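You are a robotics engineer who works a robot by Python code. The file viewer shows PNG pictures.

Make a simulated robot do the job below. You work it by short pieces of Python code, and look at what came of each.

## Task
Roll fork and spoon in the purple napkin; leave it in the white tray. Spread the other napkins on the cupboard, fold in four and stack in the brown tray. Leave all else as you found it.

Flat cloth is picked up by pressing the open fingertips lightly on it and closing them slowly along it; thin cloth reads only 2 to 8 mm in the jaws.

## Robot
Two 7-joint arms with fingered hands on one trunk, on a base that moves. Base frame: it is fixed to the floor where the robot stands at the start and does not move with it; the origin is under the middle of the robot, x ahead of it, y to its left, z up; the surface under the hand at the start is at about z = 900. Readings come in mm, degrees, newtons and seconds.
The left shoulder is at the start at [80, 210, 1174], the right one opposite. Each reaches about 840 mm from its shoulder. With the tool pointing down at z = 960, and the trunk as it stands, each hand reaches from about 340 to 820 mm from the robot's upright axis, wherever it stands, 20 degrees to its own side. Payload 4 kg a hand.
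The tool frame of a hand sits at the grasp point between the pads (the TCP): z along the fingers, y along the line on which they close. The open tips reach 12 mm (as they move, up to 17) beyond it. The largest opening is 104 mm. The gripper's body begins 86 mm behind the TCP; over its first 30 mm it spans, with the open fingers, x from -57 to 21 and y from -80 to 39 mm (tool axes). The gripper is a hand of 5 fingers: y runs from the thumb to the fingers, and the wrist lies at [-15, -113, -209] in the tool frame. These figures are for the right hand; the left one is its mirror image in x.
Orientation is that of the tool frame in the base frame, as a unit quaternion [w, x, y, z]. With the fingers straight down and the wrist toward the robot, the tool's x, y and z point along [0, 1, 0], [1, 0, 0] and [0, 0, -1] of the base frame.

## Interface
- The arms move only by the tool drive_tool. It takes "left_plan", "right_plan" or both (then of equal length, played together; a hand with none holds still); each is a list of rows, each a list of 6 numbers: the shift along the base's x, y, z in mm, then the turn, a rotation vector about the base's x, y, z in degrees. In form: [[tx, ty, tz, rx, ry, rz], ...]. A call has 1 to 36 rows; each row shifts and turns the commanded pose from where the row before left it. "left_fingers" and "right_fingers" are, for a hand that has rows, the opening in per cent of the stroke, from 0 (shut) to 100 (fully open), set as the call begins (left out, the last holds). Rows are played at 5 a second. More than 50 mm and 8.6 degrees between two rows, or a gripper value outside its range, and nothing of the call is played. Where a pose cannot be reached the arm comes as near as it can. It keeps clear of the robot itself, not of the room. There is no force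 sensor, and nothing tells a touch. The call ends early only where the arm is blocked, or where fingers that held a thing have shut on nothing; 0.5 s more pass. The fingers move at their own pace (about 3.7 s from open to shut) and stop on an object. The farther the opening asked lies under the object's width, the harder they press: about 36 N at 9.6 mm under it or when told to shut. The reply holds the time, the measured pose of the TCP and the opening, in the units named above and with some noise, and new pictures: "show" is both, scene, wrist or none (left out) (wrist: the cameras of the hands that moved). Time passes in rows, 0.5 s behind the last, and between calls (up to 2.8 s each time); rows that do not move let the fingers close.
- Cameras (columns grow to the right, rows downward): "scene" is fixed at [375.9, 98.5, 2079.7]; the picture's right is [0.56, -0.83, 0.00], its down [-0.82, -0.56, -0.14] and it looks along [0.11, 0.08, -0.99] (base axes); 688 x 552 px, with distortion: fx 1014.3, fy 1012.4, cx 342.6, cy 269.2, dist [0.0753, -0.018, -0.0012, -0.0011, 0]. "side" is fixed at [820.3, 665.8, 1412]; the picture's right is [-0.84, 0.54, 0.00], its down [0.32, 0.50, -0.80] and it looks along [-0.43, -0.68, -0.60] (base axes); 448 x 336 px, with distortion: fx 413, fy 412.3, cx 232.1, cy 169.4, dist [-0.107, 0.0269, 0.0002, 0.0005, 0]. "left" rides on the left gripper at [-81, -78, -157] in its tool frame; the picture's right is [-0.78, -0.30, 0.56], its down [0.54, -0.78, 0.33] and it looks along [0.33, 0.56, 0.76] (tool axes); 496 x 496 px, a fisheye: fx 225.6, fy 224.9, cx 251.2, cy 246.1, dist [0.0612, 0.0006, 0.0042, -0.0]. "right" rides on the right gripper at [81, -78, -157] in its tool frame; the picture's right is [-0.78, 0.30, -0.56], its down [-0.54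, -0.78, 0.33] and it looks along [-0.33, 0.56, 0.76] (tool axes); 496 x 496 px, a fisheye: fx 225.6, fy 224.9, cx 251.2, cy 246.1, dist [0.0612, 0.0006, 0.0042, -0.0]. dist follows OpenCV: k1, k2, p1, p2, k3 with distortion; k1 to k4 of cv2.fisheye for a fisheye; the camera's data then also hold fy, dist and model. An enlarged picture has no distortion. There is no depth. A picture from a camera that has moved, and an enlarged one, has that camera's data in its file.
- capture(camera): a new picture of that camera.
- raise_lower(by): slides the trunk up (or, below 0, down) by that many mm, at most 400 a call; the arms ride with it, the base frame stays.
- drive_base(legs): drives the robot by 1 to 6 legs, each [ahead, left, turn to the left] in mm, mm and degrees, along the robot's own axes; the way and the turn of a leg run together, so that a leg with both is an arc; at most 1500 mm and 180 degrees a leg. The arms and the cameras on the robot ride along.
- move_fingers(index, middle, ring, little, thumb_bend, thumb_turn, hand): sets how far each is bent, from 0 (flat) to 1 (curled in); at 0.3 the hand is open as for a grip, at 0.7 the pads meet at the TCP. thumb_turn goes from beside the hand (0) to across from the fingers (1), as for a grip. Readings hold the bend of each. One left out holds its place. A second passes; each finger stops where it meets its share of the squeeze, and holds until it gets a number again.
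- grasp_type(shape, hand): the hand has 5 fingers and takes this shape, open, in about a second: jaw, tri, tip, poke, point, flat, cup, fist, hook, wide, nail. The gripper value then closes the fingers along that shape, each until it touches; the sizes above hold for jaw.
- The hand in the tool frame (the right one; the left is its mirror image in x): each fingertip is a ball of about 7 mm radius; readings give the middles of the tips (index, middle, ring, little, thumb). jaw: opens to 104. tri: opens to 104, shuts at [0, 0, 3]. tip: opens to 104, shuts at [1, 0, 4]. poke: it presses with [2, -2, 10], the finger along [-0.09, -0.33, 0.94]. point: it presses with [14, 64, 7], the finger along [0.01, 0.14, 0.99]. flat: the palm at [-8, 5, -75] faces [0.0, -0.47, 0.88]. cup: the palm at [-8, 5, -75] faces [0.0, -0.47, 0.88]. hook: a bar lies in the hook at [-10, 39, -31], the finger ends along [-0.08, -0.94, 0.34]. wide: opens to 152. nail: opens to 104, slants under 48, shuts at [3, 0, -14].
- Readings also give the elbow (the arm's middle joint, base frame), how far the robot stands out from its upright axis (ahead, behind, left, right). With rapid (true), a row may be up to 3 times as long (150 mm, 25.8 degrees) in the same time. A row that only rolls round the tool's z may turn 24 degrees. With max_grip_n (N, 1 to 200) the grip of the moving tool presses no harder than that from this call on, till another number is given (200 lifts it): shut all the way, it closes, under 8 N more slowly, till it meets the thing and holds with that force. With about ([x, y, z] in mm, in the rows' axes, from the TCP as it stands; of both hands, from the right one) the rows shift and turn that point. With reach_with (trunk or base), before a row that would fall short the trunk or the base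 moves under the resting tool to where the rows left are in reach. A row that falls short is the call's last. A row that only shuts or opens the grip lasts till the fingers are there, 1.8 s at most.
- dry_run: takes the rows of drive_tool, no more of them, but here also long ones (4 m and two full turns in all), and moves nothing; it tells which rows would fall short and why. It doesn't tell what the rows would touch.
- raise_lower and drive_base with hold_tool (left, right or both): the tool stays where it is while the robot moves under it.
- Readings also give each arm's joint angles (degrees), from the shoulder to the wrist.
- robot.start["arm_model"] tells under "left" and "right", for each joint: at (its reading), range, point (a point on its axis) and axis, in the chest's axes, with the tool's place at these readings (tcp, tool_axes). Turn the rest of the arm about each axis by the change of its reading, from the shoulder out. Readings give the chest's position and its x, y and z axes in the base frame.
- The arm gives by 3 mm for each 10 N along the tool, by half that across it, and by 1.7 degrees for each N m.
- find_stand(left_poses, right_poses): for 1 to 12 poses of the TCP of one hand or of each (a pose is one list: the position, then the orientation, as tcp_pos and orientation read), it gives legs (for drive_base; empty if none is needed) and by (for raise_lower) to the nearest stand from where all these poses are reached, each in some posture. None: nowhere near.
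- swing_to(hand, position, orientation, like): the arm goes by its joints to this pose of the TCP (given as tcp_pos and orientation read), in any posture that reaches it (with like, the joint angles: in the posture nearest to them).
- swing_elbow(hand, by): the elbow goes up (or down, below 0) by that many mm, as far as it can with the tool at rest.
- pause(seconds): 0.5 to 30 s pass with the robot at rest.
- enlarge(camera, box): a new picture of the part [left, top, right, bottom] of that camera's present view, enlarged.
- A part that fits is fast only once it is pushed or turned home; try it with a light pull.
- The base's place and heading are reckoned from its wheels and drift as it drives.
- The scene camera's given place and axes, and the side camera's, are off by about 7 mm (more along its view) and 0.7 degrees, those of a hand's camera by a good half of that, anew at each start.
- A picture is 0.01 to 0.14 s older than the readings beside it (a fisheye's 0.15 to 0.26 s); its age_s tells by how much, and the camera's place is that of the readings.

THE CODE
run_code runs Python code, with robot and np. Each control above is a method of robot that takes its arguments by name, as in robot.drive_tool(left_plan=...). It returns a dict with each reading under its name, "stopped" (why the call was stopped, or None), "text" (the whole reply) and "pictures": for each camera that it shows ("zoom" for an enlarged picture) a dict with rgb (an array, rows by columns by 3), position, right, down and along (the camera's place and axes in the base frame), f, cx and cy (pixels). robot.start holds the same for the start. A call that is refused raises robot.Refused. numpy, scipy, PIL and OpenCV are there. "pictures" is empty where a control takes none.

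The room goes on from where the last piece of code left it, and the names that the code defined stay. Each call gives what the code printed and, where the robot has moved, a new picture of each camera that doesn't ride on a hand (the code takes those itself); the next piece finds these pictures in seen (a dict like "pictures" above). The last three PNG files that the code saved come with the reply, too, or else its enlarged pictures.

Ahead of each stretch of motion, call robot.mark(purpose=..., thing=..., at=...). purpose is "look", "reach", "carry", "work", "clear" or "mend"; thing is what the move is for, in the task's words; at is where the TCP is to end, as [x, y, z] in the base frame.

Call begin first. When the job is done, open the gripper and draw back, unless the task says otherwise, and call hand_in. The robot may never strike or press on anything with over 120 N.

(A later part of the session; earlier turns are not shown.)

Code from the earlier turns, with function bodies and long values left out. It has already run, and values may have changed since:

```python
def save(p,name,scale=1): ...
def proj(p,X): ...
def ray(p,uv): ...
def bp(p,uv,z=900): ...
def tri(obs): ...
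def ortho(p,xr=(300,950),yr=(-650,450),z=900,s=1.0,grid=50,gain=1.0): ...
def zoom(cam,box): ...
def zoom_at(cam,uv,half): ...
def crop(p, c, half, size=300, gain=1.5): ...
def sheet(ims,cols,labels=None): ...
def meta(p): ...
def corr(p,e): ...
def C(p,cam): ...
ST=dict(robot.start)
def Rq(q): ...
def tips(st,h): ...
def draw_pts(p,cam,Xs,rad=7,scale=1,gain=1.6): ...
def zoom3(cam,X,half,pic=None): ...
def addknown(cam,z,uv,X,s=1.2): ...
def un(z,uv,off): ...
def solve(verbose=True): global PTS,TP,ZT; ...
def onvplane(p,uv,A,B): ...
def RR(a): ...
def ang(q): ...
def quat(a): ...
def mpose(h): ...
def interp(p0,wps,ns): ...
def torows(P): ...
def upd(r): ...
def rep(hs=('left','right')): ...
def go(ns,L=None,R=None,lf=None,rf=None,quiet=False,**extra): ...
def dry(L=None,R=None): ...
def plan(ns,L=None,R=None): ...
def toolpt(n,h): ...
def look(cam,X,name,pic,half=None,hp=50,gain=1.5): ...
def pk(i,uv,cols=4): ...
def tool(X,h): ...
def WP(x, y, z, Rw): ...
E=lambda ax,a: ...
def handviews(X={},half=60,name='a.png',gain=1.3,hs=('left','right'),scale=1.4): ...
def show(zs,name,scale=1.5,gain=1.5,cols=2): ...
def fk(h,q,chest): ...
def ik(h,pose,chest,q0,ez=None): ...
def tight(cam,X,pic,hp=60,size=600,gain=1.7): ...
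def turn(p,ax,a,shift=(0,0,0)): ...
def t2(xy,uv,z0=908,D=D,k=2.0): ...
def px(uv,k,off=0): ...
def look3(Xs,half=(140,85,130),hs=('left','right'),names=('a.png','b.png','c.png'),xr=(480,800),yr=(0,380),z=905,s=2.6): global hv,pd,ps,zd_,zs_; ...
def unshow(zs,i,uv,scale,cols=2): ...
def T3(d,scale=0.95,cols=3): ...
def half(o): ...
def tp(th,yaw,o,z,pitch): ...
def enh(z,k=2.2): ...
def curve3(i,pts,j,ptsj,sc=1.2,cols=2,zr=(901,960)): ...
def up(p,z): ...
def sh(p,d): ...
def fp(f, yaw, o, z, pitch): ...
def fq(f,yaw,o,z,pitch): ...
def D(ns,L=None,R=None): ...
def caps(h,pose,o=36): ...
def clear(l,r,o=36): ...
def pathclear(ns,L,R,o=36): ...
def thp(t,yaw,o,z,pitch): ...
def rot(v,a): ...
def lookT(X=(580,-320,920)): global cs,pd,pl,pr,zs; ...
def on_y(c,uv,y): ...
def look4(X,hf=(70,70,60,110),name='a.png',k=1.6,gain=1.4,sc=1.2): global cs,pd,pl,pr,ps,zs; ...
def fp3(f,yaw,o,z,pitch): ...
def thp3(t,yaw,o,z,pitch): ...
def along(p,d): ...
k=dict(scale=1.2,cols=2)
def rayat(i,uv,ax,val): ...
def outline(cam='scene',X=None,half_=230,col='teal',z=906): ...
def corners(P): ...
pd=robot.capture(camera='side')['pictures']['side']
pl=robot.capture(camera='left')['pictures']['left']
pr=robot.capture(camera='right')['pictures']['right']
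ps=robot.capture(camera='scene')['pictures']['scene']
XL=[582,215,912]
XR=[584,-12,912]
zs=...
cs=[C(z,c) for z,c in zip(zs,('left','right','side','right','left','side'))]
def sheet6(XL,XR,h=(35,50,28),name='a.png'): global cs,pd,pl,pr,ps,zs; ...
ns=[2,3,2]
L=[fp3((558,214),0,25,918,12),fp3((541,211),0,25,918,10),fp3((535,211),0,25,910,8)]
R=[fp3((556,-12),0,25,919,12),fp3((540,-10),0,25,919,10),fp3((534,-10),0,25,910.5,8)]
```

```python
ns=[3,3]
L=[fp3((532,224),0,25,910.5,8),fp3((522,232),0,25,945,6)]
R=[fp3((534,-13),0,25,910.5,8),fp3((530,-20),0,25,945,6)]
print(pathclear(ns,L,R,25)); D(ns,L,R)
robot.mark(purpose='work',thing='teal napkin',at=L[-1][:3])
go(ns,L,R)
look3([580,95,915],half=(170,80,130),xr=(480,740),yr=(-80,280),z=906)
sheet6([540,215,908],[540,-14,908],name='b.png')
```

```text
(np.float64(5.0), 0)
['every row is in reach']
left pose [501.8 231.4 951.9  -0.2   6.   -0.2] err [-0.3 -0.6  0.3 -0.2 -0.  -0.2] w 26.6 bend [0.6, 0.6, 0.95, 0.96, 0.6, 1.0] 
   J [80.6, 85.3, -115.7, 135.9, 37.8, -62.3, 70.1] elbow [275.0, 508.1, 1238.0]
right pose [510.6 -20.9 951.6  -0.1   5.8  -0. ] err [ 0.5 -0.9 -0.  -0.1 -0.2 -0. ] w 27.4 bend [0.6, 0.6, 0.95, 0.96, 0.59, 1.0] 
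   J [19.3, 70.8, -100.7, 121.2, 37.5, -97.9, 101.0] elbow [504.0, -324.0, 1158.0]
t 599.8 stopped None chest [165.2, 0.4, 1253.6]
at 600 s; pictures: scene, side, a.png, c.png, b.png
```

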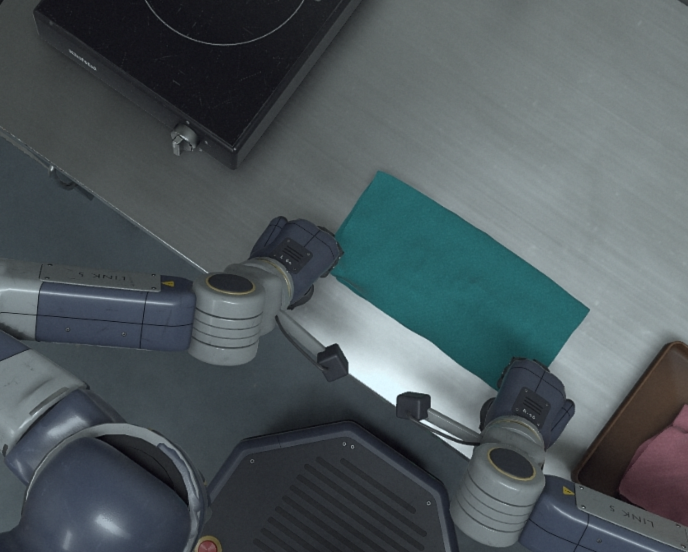

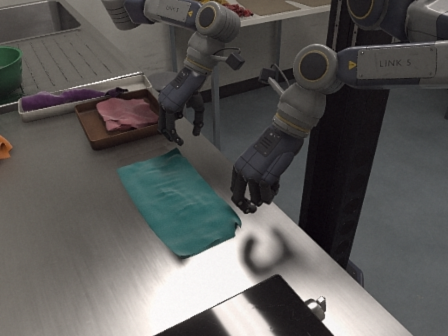

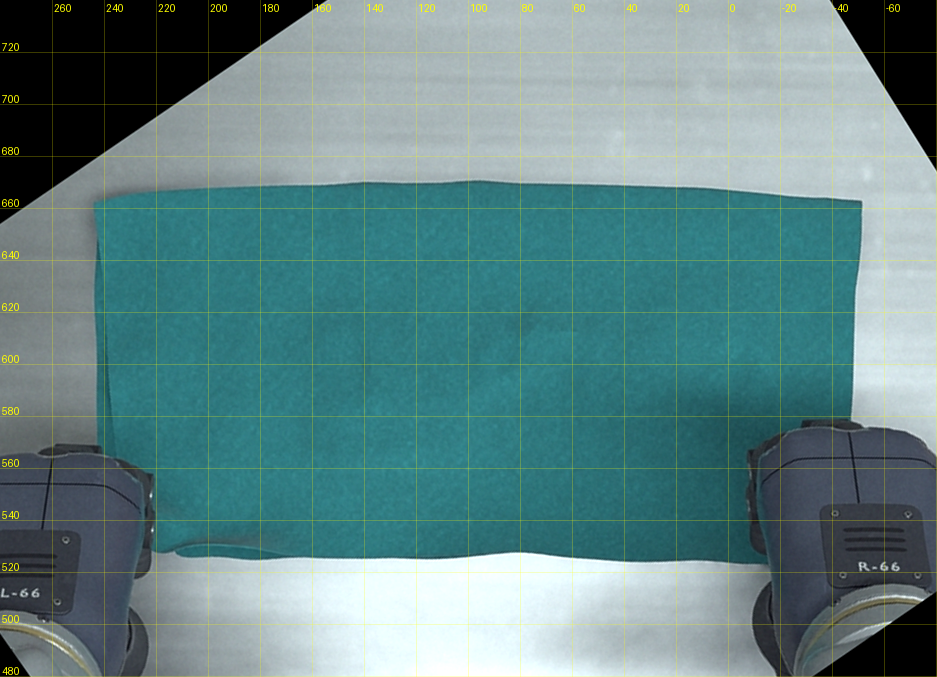

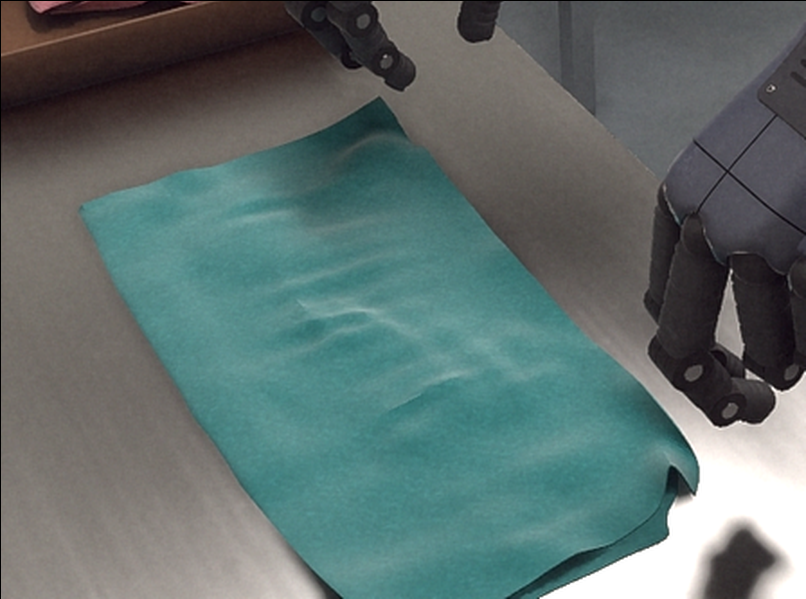

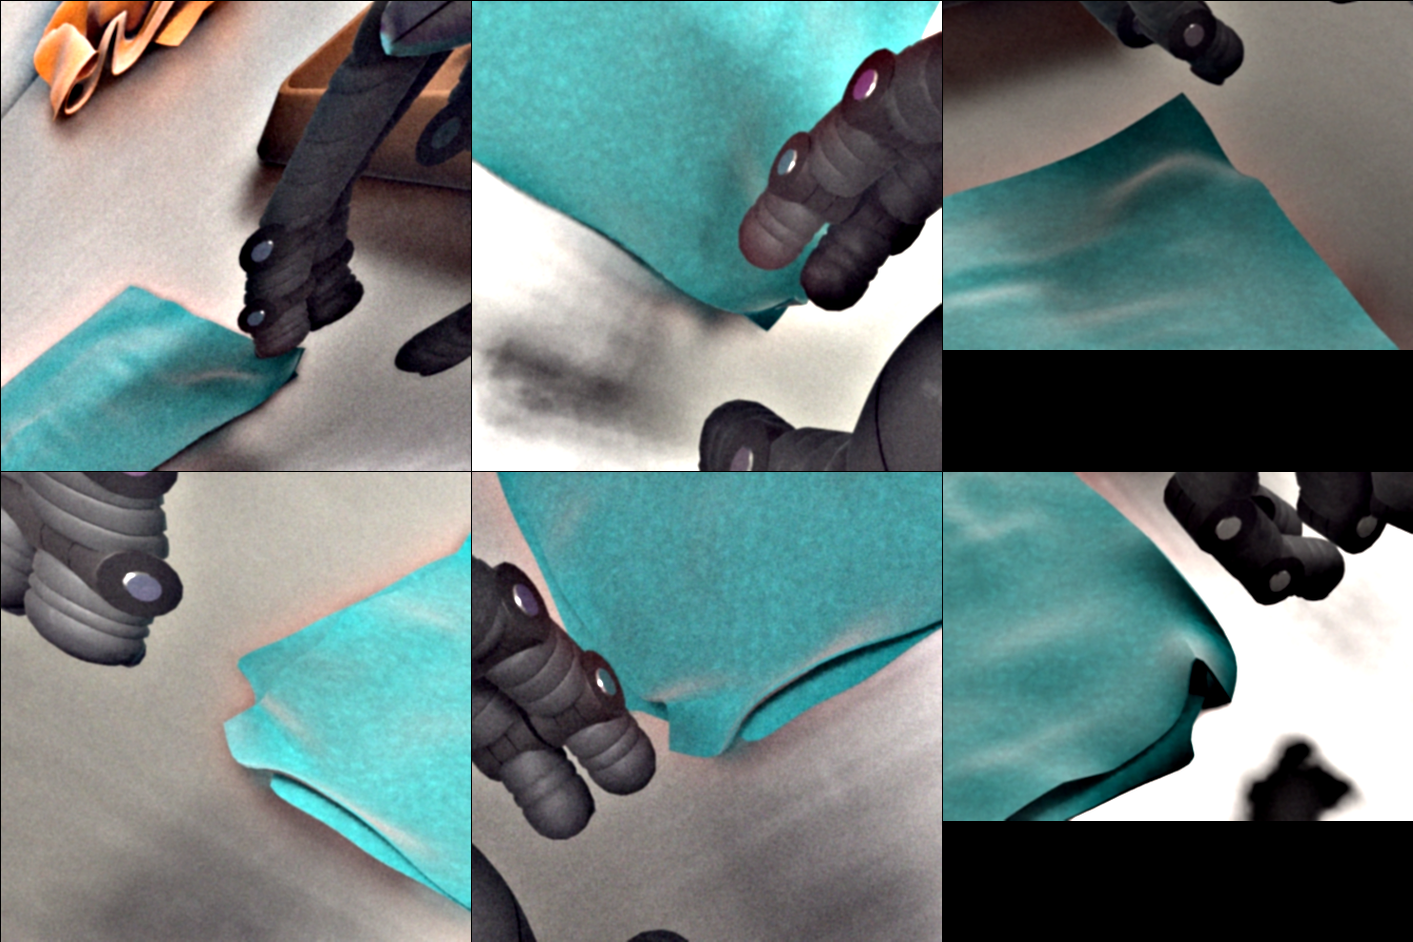

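```python
for yl,yr,xl,xr in ((-90,90,647,548),(-85,95,647,548),(-80,100,647,548),(-90,90,650,545)):
    print(yl,yr,clear([xl,97,910,yl,0,0],[xr,97,910,yr,0,0],40), clear([xr,97,910,yl,0,0],[xl,97,910,yr,0,0],40))
ns=[5,5,5,3,5,8,6]
L=[[590,250,985,-35,0,0],[660,170,975,-75,0,0],[648,97,945,-90,0,0],[648,97,910,-90,0,0],[648,97,1085,-90,0,0],[625,-150,1075,-90,0,0],[618,-305,950,-90,0,0]]
R=[[520,-20,985,35,0,0],[535,30,975,75,0,0],[547,97,945,90,0,0],[547,97,910,90,0,0],[547,97,1085,90,0,0],[524,-150,1075,90,0,0],[517,-305,950,90,0,0]]
print(pathclear(ns,L,R,40))
D([2,2,2,1,2,4,3],L,R)
ps=robot.capture(camera='scene')['pictures']['scene']; pd=robot.capture(camera='side')['pictures']['side']
pr=robot.capture(camera='right')['pictures']['right']; pl=robot.capture(camera='left')['pictures']['left']
zs=[zoom3('scene',[560,-200,915],110,ps),zoom3('side',[580,-240,915],60,pd)]; cs=[C(zs[0],'scene'),C(zs[1],'side')]
ortho(cs[0],(440,720),(-340,-100),915,2.6,20,1.5).save('a.png'); show([enh(zs[1],1.5)],'c.png',1.6,1.5)
```

```text
-90 90 (np.float64(18.6), 0, 2) (np.float64(18.6), 2, 0)
-85 95 (np.float64(18.9), 0, 2) (np.float64(17.4), 2, 0)
-80 100 (np.float64(18.9), 0, 2) (np.float64(15.6), 2, 0)
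-90 90 (np.float64(24.5), 0, 2) (np.float64(24.5), 2, 0)
(np.float64(20.6), 15)
['every row is in reach']
at 600 s; pictures: scene, side, a.png, c.png
```

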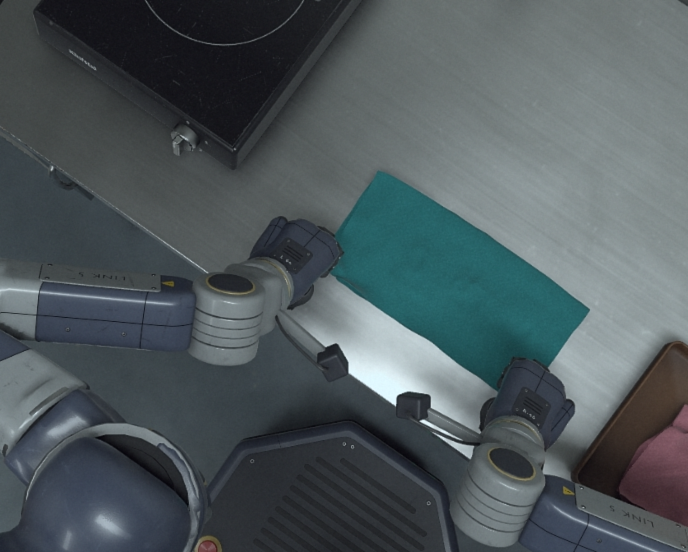

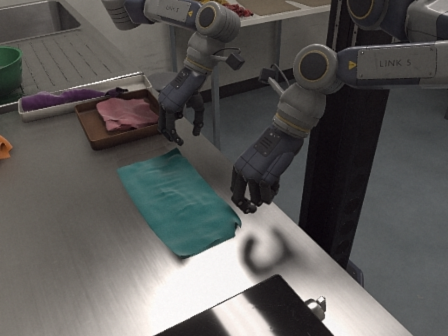

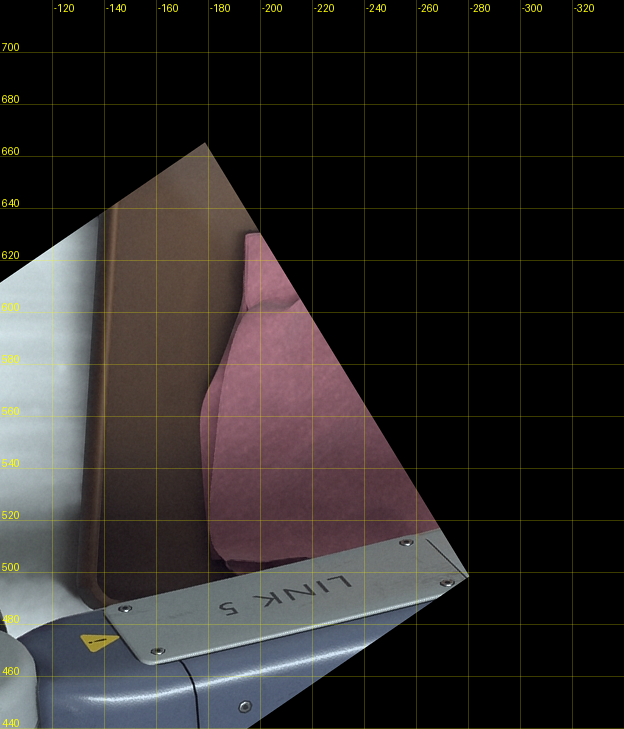

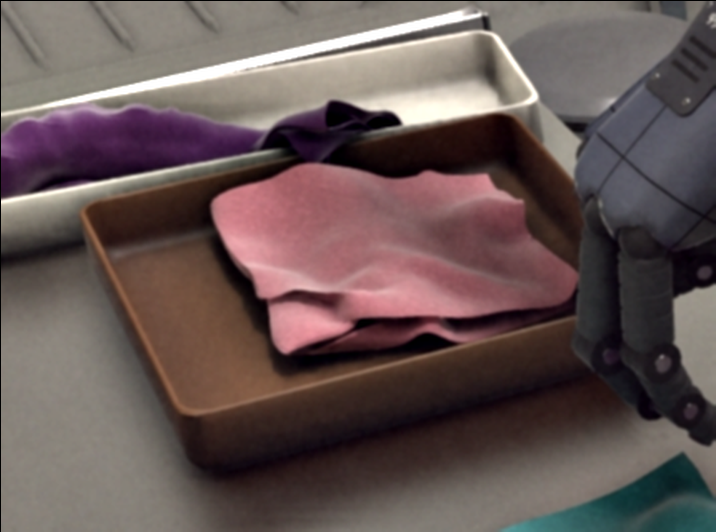

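```python
ns=[5,5,3,3]
L=[[590,250,980,-36,0,0],[660,165,970,-75,0,0],[649,97,937,-90,-0.5,0],[649,97,910.3,-90,-0.5,0]]
R=[[520,-15,980,36,0,0],[535,35,970,75,0,0],[546,97,937,90,-0.5,0],[546,97,910.5,90,-0.5,0]]
print(pathclear(ns,L,R,42)); D(ns,L,R)
robot.mark(purpose='reach',thing='teal napkin',at=[649,97,910])
go(ns,L,R,lf=42,rf=42)
print(tips(ST,'left').round(1)[[0,1,4]]); print(tips(ST,'right').round(1)[[0,1,4]])
look4([597,97,910],(110,110,70,170),sc=1.0)
```

```text
(np.float64(22.4), 13)
['every row is in reach']
left pose [648.3  96.1 912.6 -90.2  -0.5   0.1] err [-0.7 -0.9  2.3 -0.2  0.   0.1] w 43.3 bend [0.54, 0.54, 0.95, 0.96, 0.54, 1.0] 
   J [42.0, 69.5, -92.9, 78.8, 102.9, -62.1, -61.7] elbow [440.0, 412.0, 1150.0]
right pose [546.1  96.3 912.8  90.1  -0.6  -0. ] err [ 0.1 -0.7  2.3  0.1 -0.1 -0. ] w 43.3 bend [0.53, 0.53, 0.95, 0.96, 0.53, 1.0] 
   J [15.0, 79.5, -107.3, 90.7, 90.0, -36.6, -18.0] elbow [523.0, -306.0, 1205.0]
t 604.5 stopped None chest [165.0, -0.0, 1253.7]
[[640.5  68.3 909.3]
 [657.   68.3 909.7]
 [648.5 125.6 909.3]]
[[536.7 125.7 909. ]
 [554.7 125.6 909.2]
 [546.1  67.3 908.8]]
at 605 s; pictures: scene, side, a.png
```

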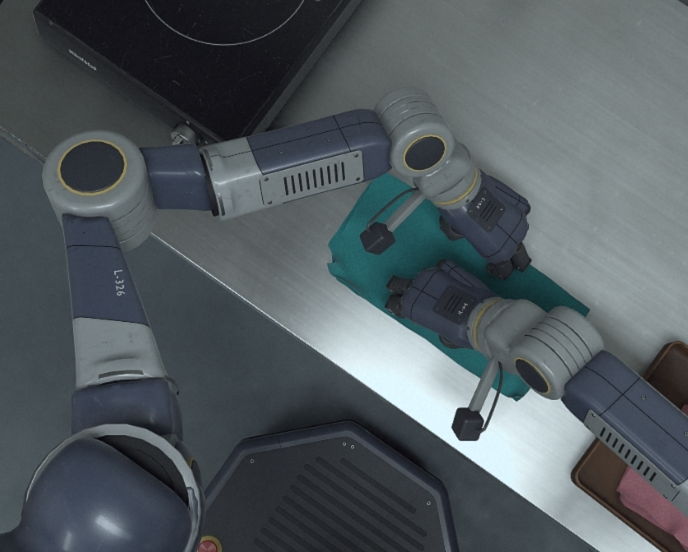

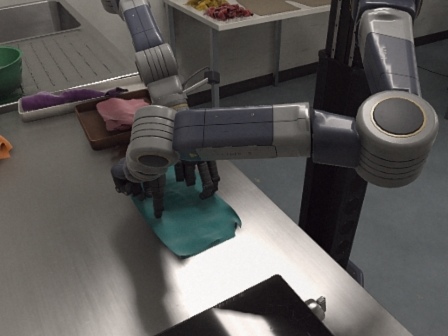

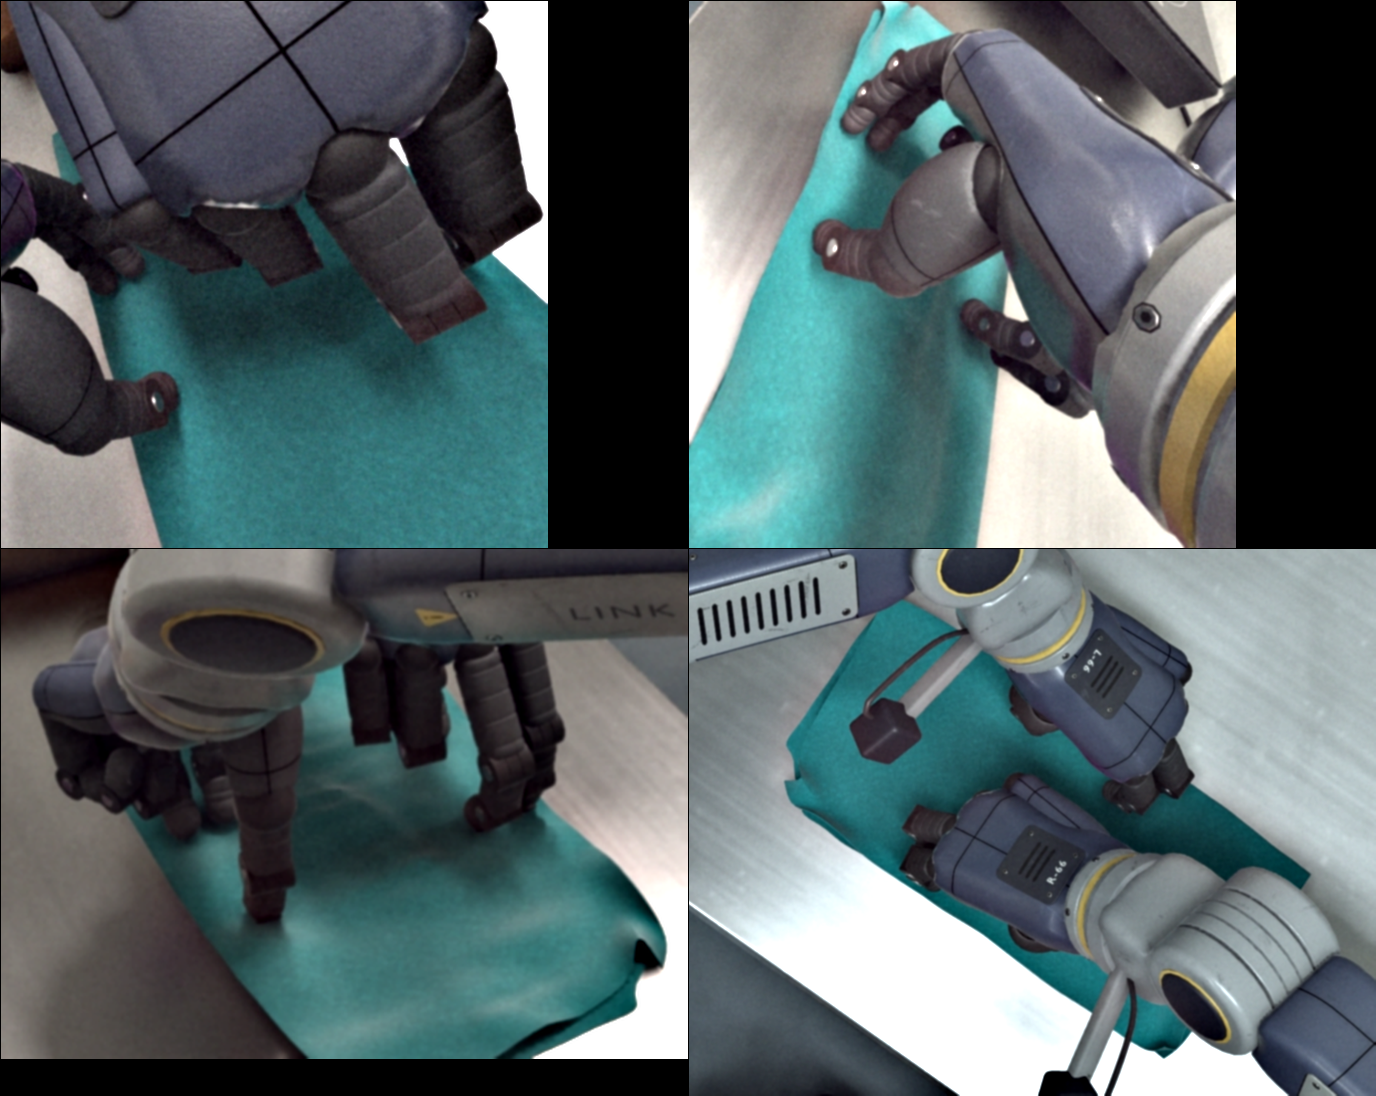

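```python
robot.mark(purpose='work',thing='teal napkin',at=[649,97,910])
Lh=[649,97,910.3,-90,-0.5,0]; Rh=[546,97,910.5,90,-0.5,0]
go([6],[Lh],[Rh],lf=12,rf=12,max_grip_n=8,quiet=True)
go([4],[Lh],[Rh],lf=0,rf=0)
print(tips(ST,'left').round(1)[[0,1,4]]); print(tips(ST,'right').round(1)[[0,1,4]])
pd=robot.capture(camera='side')['pictures']['side']; pl=robot.capture(camera='left')['pictures']['left']; pr=robot.capture(camera='right')['pictures']['right']; ps=robot.capture(camera='scene')['pictures']['scene']
zs=[zoom3('left',[649,97,915],70,pl),zoom3('right',[546,97,915],70,pr),zoom3('side',[597,110,915],70,pd),zoom3('scene',[597,97,915],160,ps)]
cs=[C(z,c) for z,c in zip(zs,('left','right','side','scene'))]
show([enh(z,1.6) for z in zs],'a.png',1.1,1.5,2)
```

```text
left pose [648.8  95.3 912.4 -90.2  -0.7  -0.1] err [-0.2 -1.7  2.1 -0.2 -0.2 -0.1] w 7.4 bend [0.68, 0.7, 1.0, 1.0, 0.67, 1.0] 
   J [41.9, 69.4, -92.8, 78.6, 103.1, -62.1, -61.9] elbow [440.0, 412.0, 1149.0]
right pose [547.1  96.4 912.   90.1  -0.7  -0. ] err [ 1.1 -0.6  1.5  0.1 -0.2 -0. ] w 8.1 bend [0.7, 0.7, 1.0, 1.0, 0.67, 1.0] 
   J [15.0, 79.3, -107.2, 90.6, 90.1, -36.6, -18.3] elbow [523.0, -307.0, 1204.0]
t 608.5 stopped None chest [165.6, -0.1, 1253.5]
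[[639.7  85.2 908.7]
 [657.4  88.  910. ]
 [649.7 104.8 910.8]]
[[539.5 104.5 909.2]
 [555.2 104.9 908.6]
 [545.7  88.6 910.9]]
at 609 s; pictures: scene, side, a.png
```

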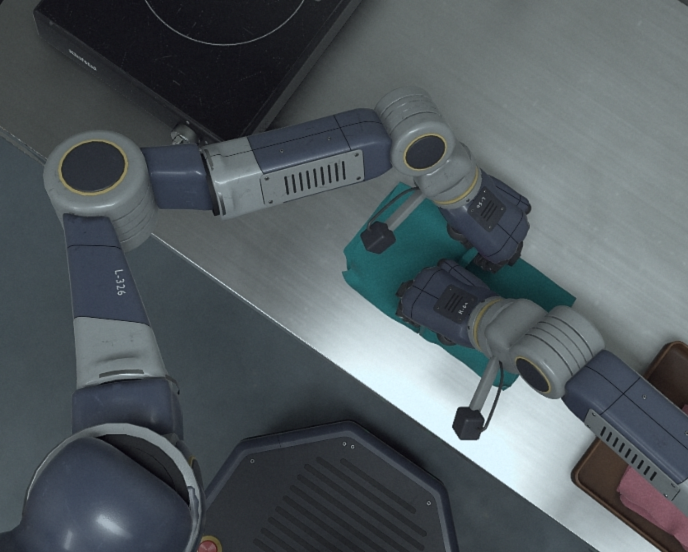

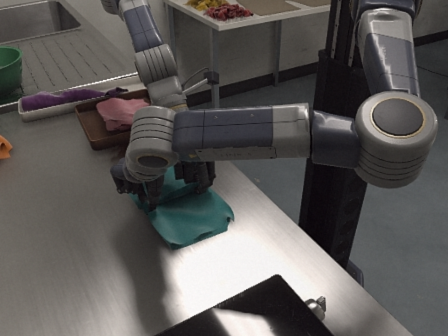

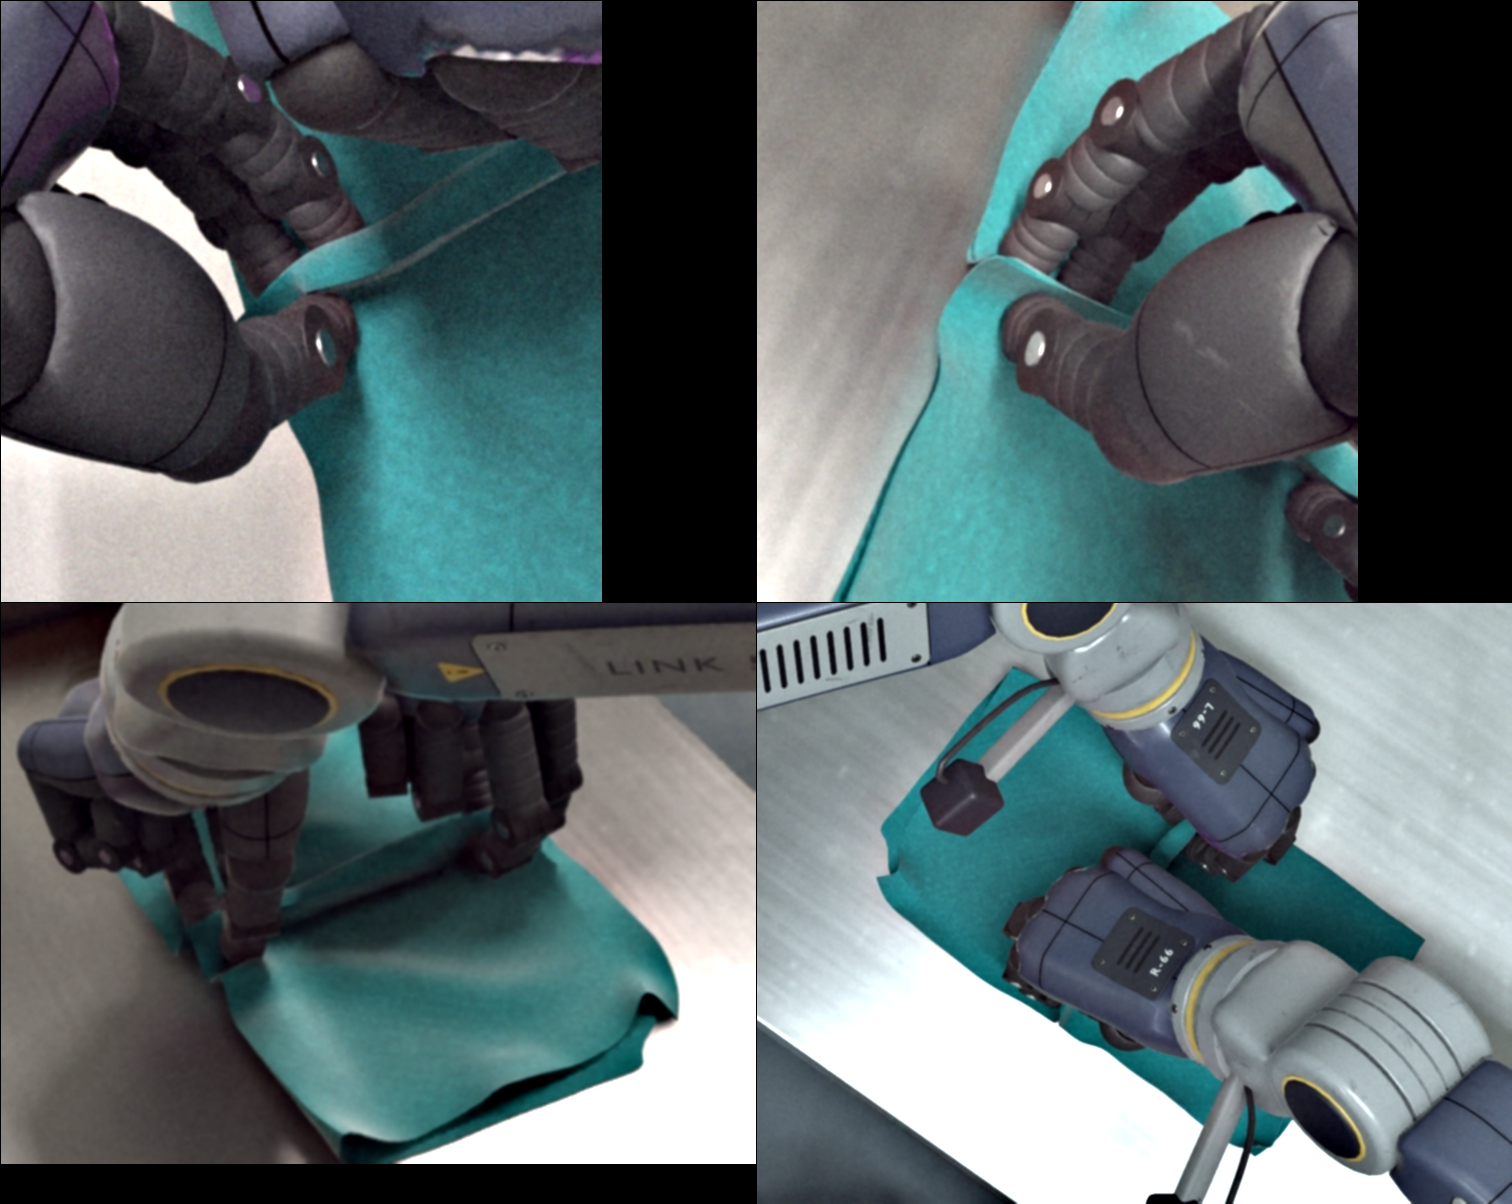

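```python
robot.mark(purpose='work',thing='teal napkin',at=[645,90,1062])
ns=[3,5]
L=[[649,97,945,-90,0,0],[645,92,1062,-90,0,0]]; R=[[546,97,945,90,0,0],[542,92,1062,90,0,0]]
D(ns,L,R)
go(ns,L,R)
look4([594,92,990],(130,130,90,150),sc=1.1)
```

```text
['every row is in reach']
left pose [ 644.7   91.5 1062.6  -90.1   -0.1    0. ] err [-0.3 -0.5  0.6 -0.1 -0.1  0. ] w 4.1 bend [0.7, 0.7, 1.0, 1.0, 0.68, 1.0] 
   J [41.7, 85.9, -81.3, 85.6, 112.4, -72.9, -49.1] elbow [454.0, 423.0, 1228.0]
right pose [ 542.8   91.4 1061.7   90.    -0.1   -0.1] err [ 0.8 -0.6 -0.3  0.  -0.1 -0.1] w 8.1 bend [0.7, 0.7, 1.0, 1.0, 0.67, 1.0] 
   J [17.8, 96.7, -91.8, 97.8, 104.1, -50.9, -13.4] elbow [519.9, -321.0, 1288.0]
t 611.0 stopped None chest [166.6, 0.1, 1252.6]
at 612 s; pictures: scene, side, a.png
```

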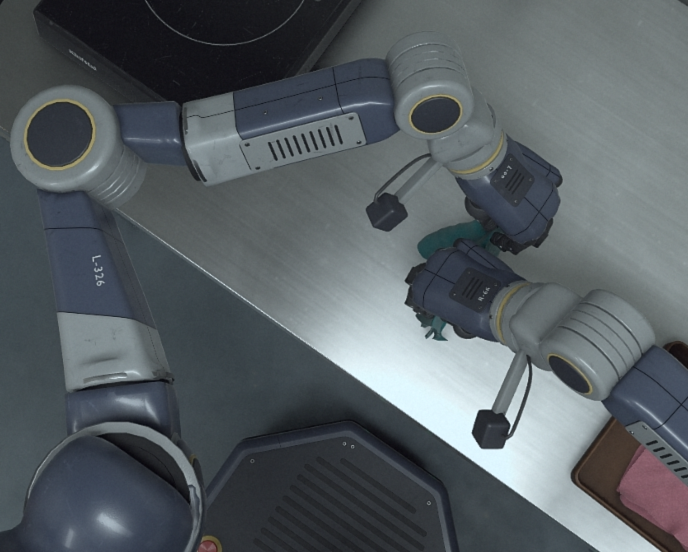

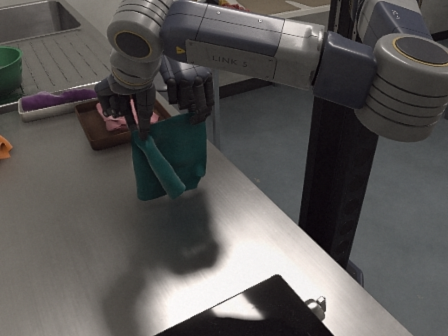

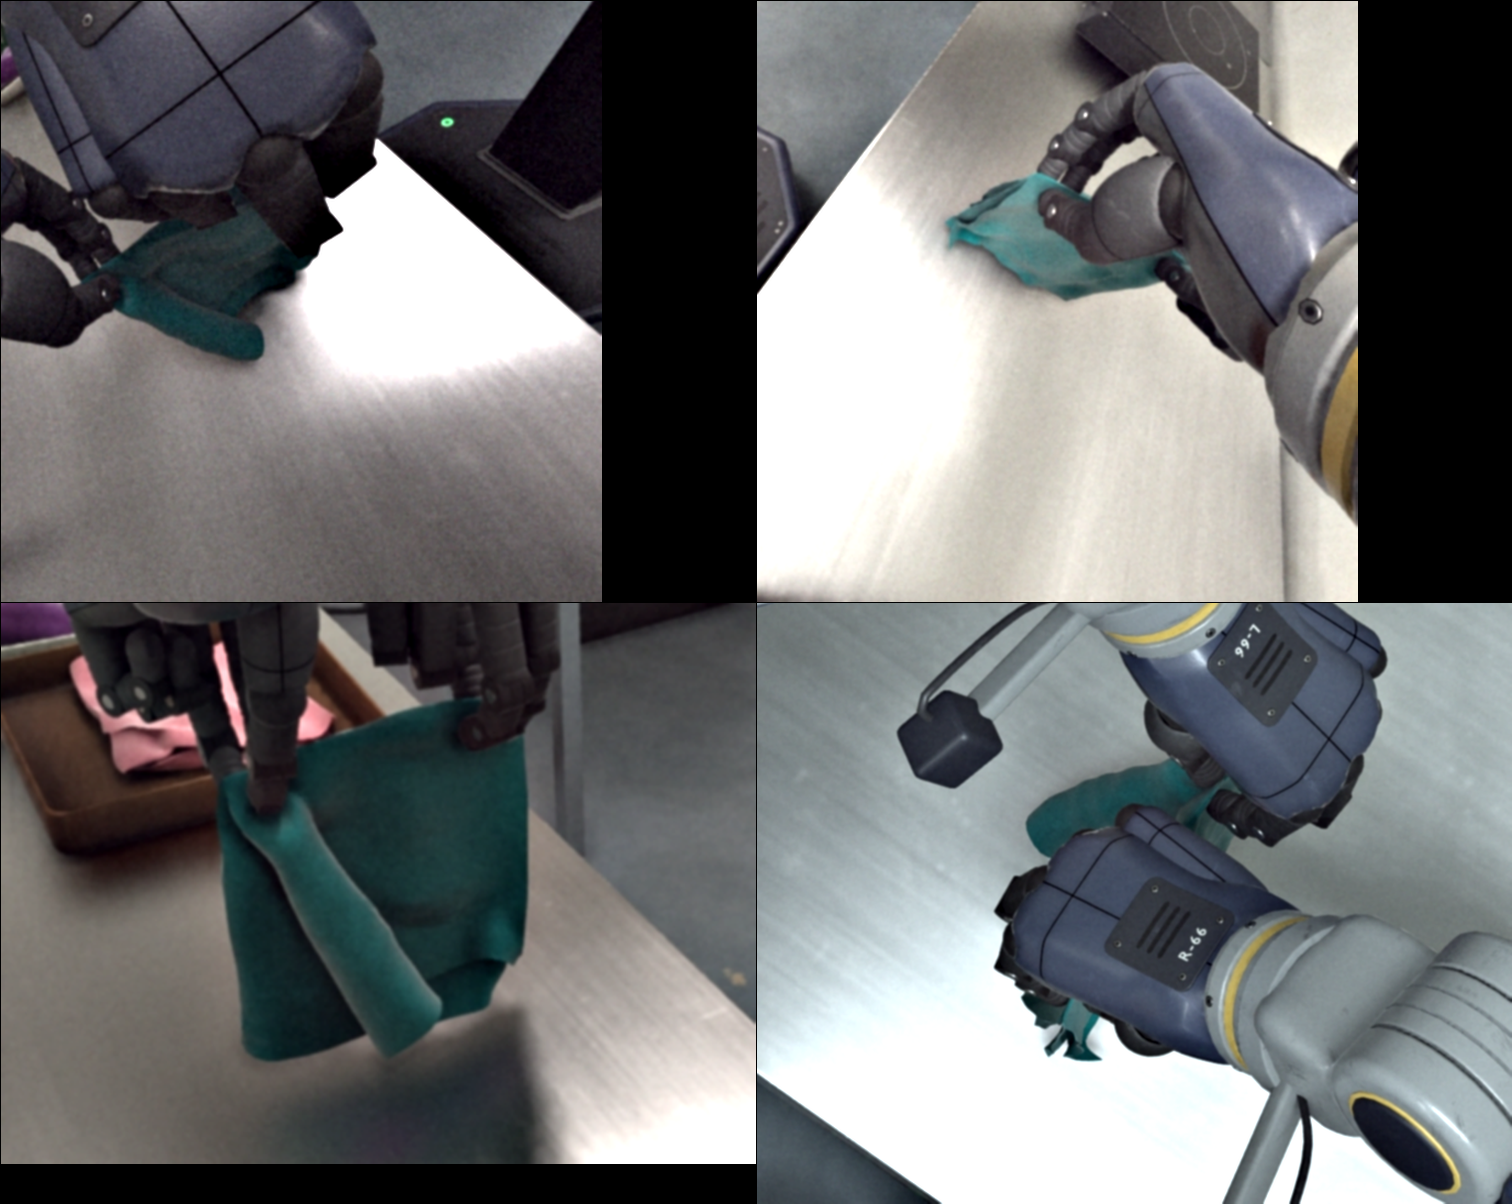

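```python
pd=robot.capture(camera='side')['pictures']['side']; pl=robot.capture(camera='left')['pictures']['left']; pr=robot.capture(camera='right')['pictures']['right']; ps=robot.capture(camera='scene')['pictures']['scene']
zs=[zoom3('left',[610,110,990],60,pl),zoom3('right',[560,92,990],60,pr),zoom3('side',[600,100,1000],60,pd),zoom3('scene',[597,110,990],90,ps)]
cs=[C(z,c) for z,c in zip(zs,('left','right','side','scene'))]
show([enh(z,2.0) for z in zs],'a.png',1.2,2.0,2)
```

```text
at 612 s; pictures: a.png
```

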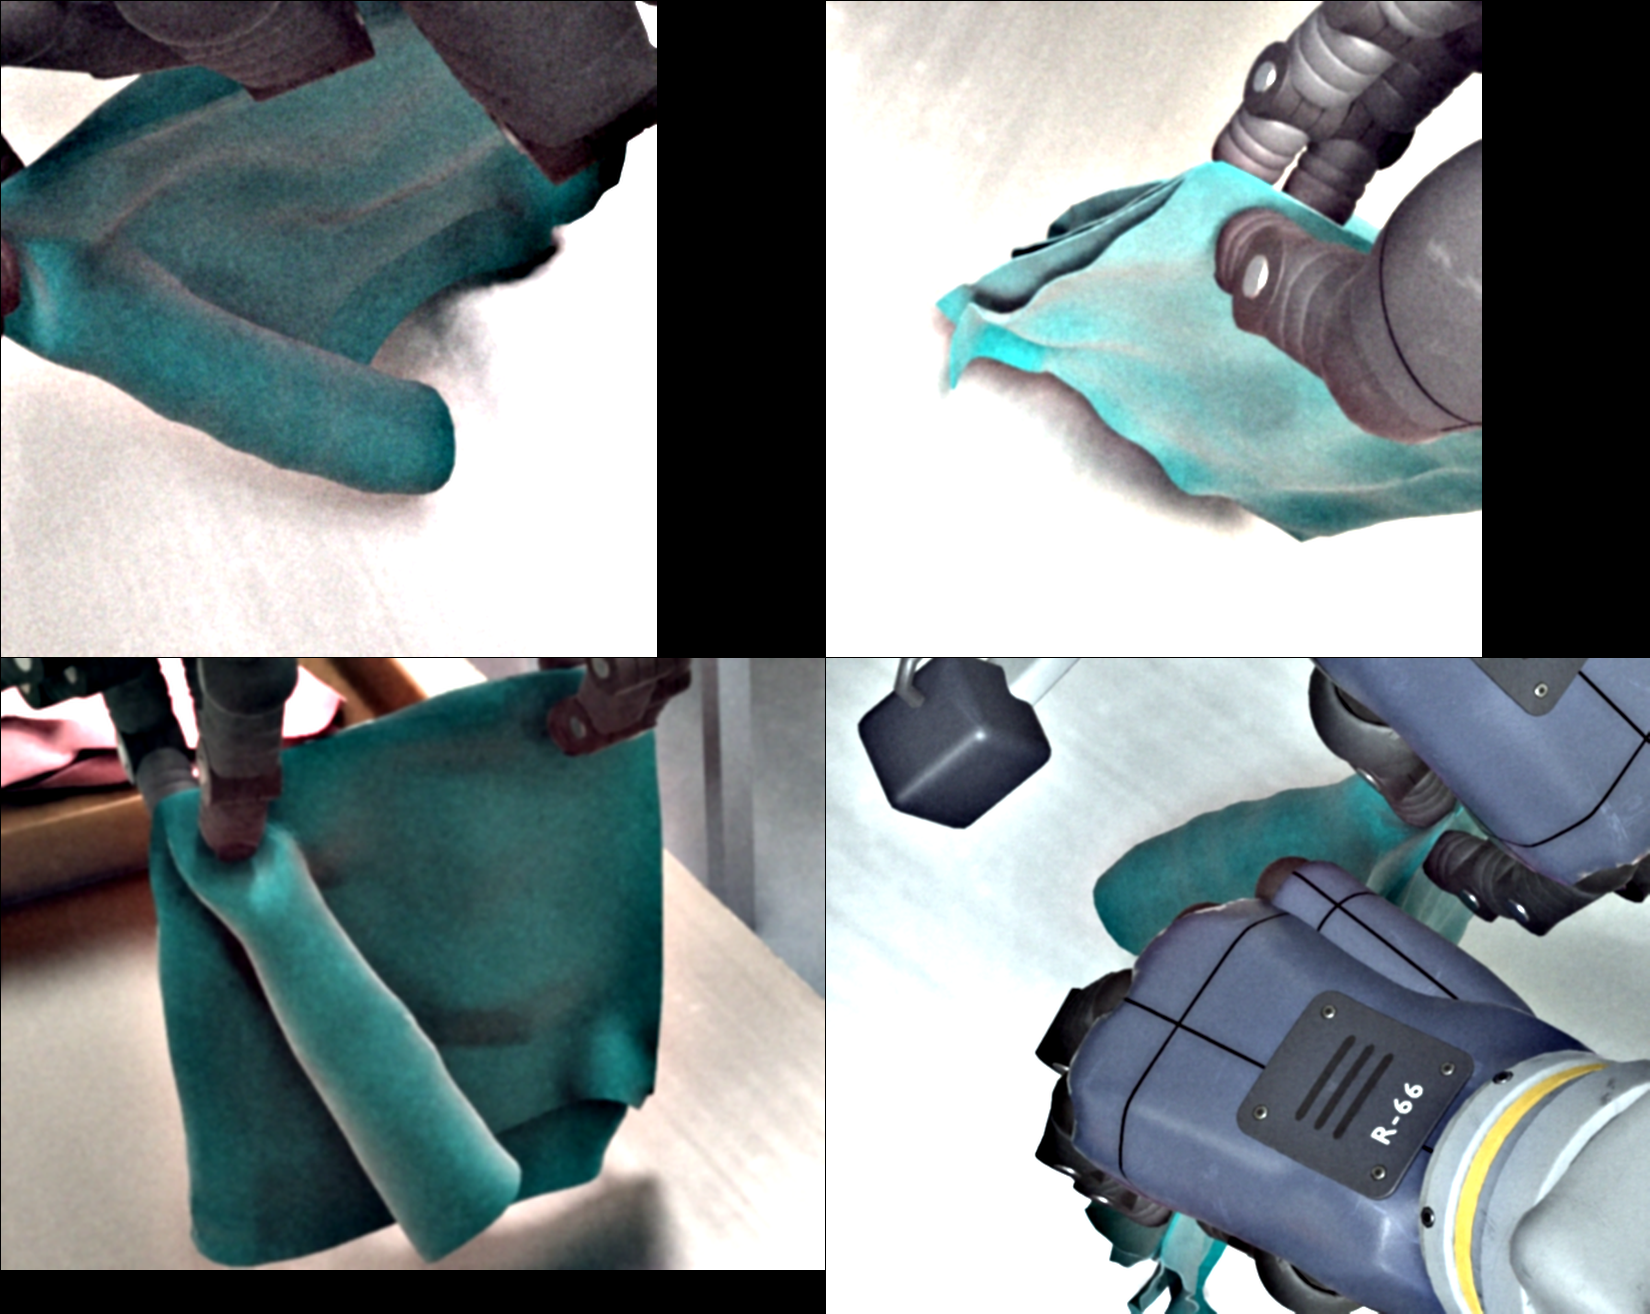

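```python
print('tube end',T3({0:(450,450),2:(490,1215),3:(1096,895)},**k))
print('NR low',T3({1:(955,388),3:(1212,1313)},**k))
for u in [(200,1255),(250,1265),(430,1260),(520,1180),(600,1178),(645,1105)]:
    print(u,[rayat(2,u,1,y) for y in (85,95,110,140)])
```

```text
tube end (array([604. , 149. , 953.3]), [2.9, 3.1, 3.2])
NR low (array([540.8,  68.9, 913.6]), [2.6, 2.6])
(200, 1255) [array([666.,  85., 922.]), array([669.,  95., 930.]), array([673., 110., 943.]), array([681., 140., 969.])]
(250, 1265) [array([653.,  85., 912.]), array([656.,  95., 921.]), array([660., 110., 934.]), array([669., 140., 960.])]
(430, 1260) [array([600.,  85., 889.]), array([604.,  95., 898.]), array([610., 110., 912.]), array([622., 140., 939.])]
(520, 1180) [array([570.,  85., 906.]), array([574.,  95., 915.]), array([581., 110., 928.]), array([594., 140., 954.])]
(600, 1178) [array([544.,  85., 895.]), array([549.,  95., 904.]), array([557., 110., 918.]), array([571., 140., 945.])]
(645, 1105) [array([528.,  85., 916.]), array([533.,  95., 924.]), array([541., 110., 937.]), array([556., 140., 963.])]
at 612 s; pictures: none, as the robot has not moved
```

```python
def both(y,z,pl_,pr_,yl=-90,xc=574,sp=103):
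    return [xc+sp/2,y,z,yl,pl_,0],[xc-sp/2,y,z,90,pr_,0]
for yl in (-90,-105,-115):
    for p in (0,10,20):
        l,r=both(-300,950,p,-p,yl); print(yl,p,clear(l,r,0),clear(l,r,25))
ns=[4,2,2,2,2]
W=[both(-90,1062,0,0,-112),both(-165,1052,4,-4,-112),both(-225,1020,8,-10,-112),both(-275,978,12,-16,-112),both(-300,950,15,-20,-112)]
D(ns,[w[0] for w in W],[w[1] for w in W])
```

```text
-90 0 (np.float64(22.6), 0, 2) (np.float64(22.6), 0, 2)
-90 10 (np.float64(22.6), 0, 2) (np.float64(22.6), 0, 2)
-90 20 (np.float64(22.6), 0, 2) (np.float64(22.6), 0, 2)
-105 0 (np.float64(20.9), 0, 2) (np.float64(20.9), 0, 2)
-105 10 (np.float64(16.6), 0, 2) (np.float64(16.6), 0, 2)
-105 20 (np.float64(12.5), 0, 2) (np.float64(12.5), 0, 2)
-115 0 (np.float64(17.6), 0, 2) (np.float64(17.6), 0, 2)
-115 10 (np.float64(11.4), 0, 2) (np.float64(11.4), 0, 2)
-115 20 (np.float64(5.2), 0, 2) (np.float64(5.2), 0, 2)
['left hand would fall short: row 11, 12 (row 11: joint 4 at its end (1 is at the shoulder); short by 26.0 mm and 2.0 degrees; no clear posture reaches the last pose from here; it does with the base 71.0 mm ahead and -71.0 to the left; it does with the tool turned by [-11.0, -27.0, -8.0] degrees about the base axes; with reach_with the robot looks for a place from which the rows are in reach)']
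at 612 s; pictures: scene, side
```

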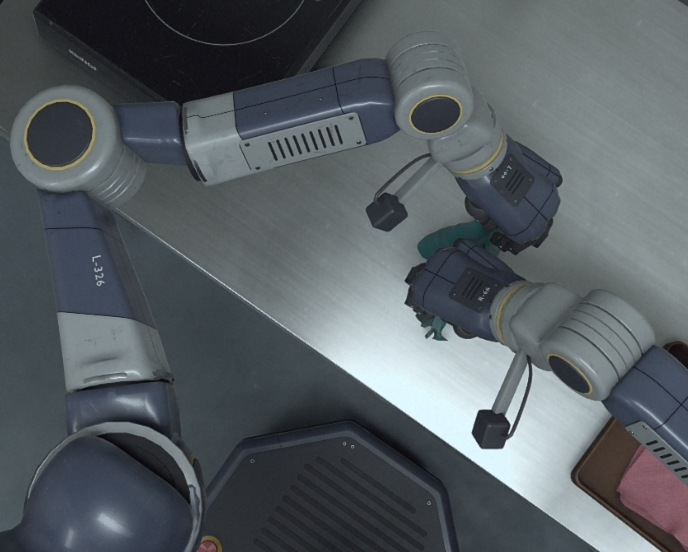

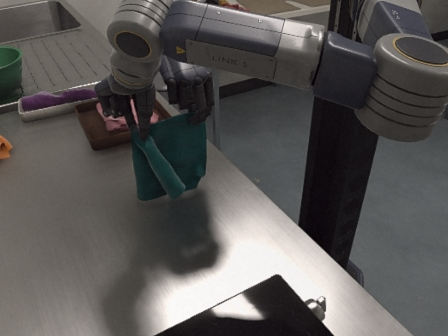

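```python
for yl,p in ((-110,0),(-105,3),(-100,5),(-90,8)):
    W=[both(-90,1062,0,0,-110),both(-165,1052,p/4,-4,yl),both(-225,1020,p/2,-10,yl),both(-275,978,p,-16,yl),both(-302,950,p,-20,yl)]
    print(yl,p); D(ns,[w[0] for w in W],[w[1] for w in W])
l,r=both(-80,1062,0,0,-110)
robot.mark(purpose='carry',thing='teal napkin',at=[625,-300,950])
go([8],[l],[r])
pd=robot.capture(camera='side')['pictures']['side']; pl=robot.capture(camera='left')['pictures']['left']; pr=robot.capture(camera='right')['pictures']['right']; ps=robot.capture(camera='scene')['pictures']['scene']
zs=[zoom3('left',[590,-70,990],80,pl),zoom3('right',[550,-90,990],110,pr),zoom3('side',[580,-80,990],60,pd),zoom3('scene',[577,-70,990],100,ps)]
cs=[C(z,c) for z,c in zip(zs,('left','right','side','scene'))]
show([enh(z,1.6) for z in zs],'a.png',1.2,1.7,2)
```

```text
-110 0
['left hand would fall short: row 12 (row 12: joint 4 at its end (1 is at the shoulder); short by 7.0 mm and 0.0 degrees; no clear posture reaches the last pose from here; it does with the base 100.0 mm ahead and 0.0 to the left; it does with the tool turned by [-5.0, -14.0, 0.0] degrees about the base axes; with reach_with the robot looks for a place from which the rows are in reach)']
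-105 3
['every row is in reach']
-100 5
['every row is in reach']
-90 8
['every row is in reach']
left pose [ 625.7  -82.6 1062.1 -110.1   -0.2   -0.2] err [ 0.2 -2.6  0.1 -0.1 -0.2 -0.2] w 4.1 bend [0.7, 0.7, 1.0, 1.0, 0.68, 1.0] 
   J [10.5, 86.9, -81.6, 68.8, 113.8, -74.1, -54.7] elbow [534.0, 283.0, 1236.0]
right pose [ 522.9  -81.7 1062.4   90.     0.     0.2] err [ 0.4 -1.7  0.4  0.   0.   0.2] w 8.1 bend [0.7, 0.7, 1.0, 1.0, 0.67, 1.0] 
   J [53.7, 92.1, -87.2, 114.0, 113.2, -60.1, -34.9] elbow [403.0, -465.0, 1265.0]
t 614.2 stopped None chest [166.6, -1.5, 1254.7]
at 615 s; pictures: scene, side, a.png
```

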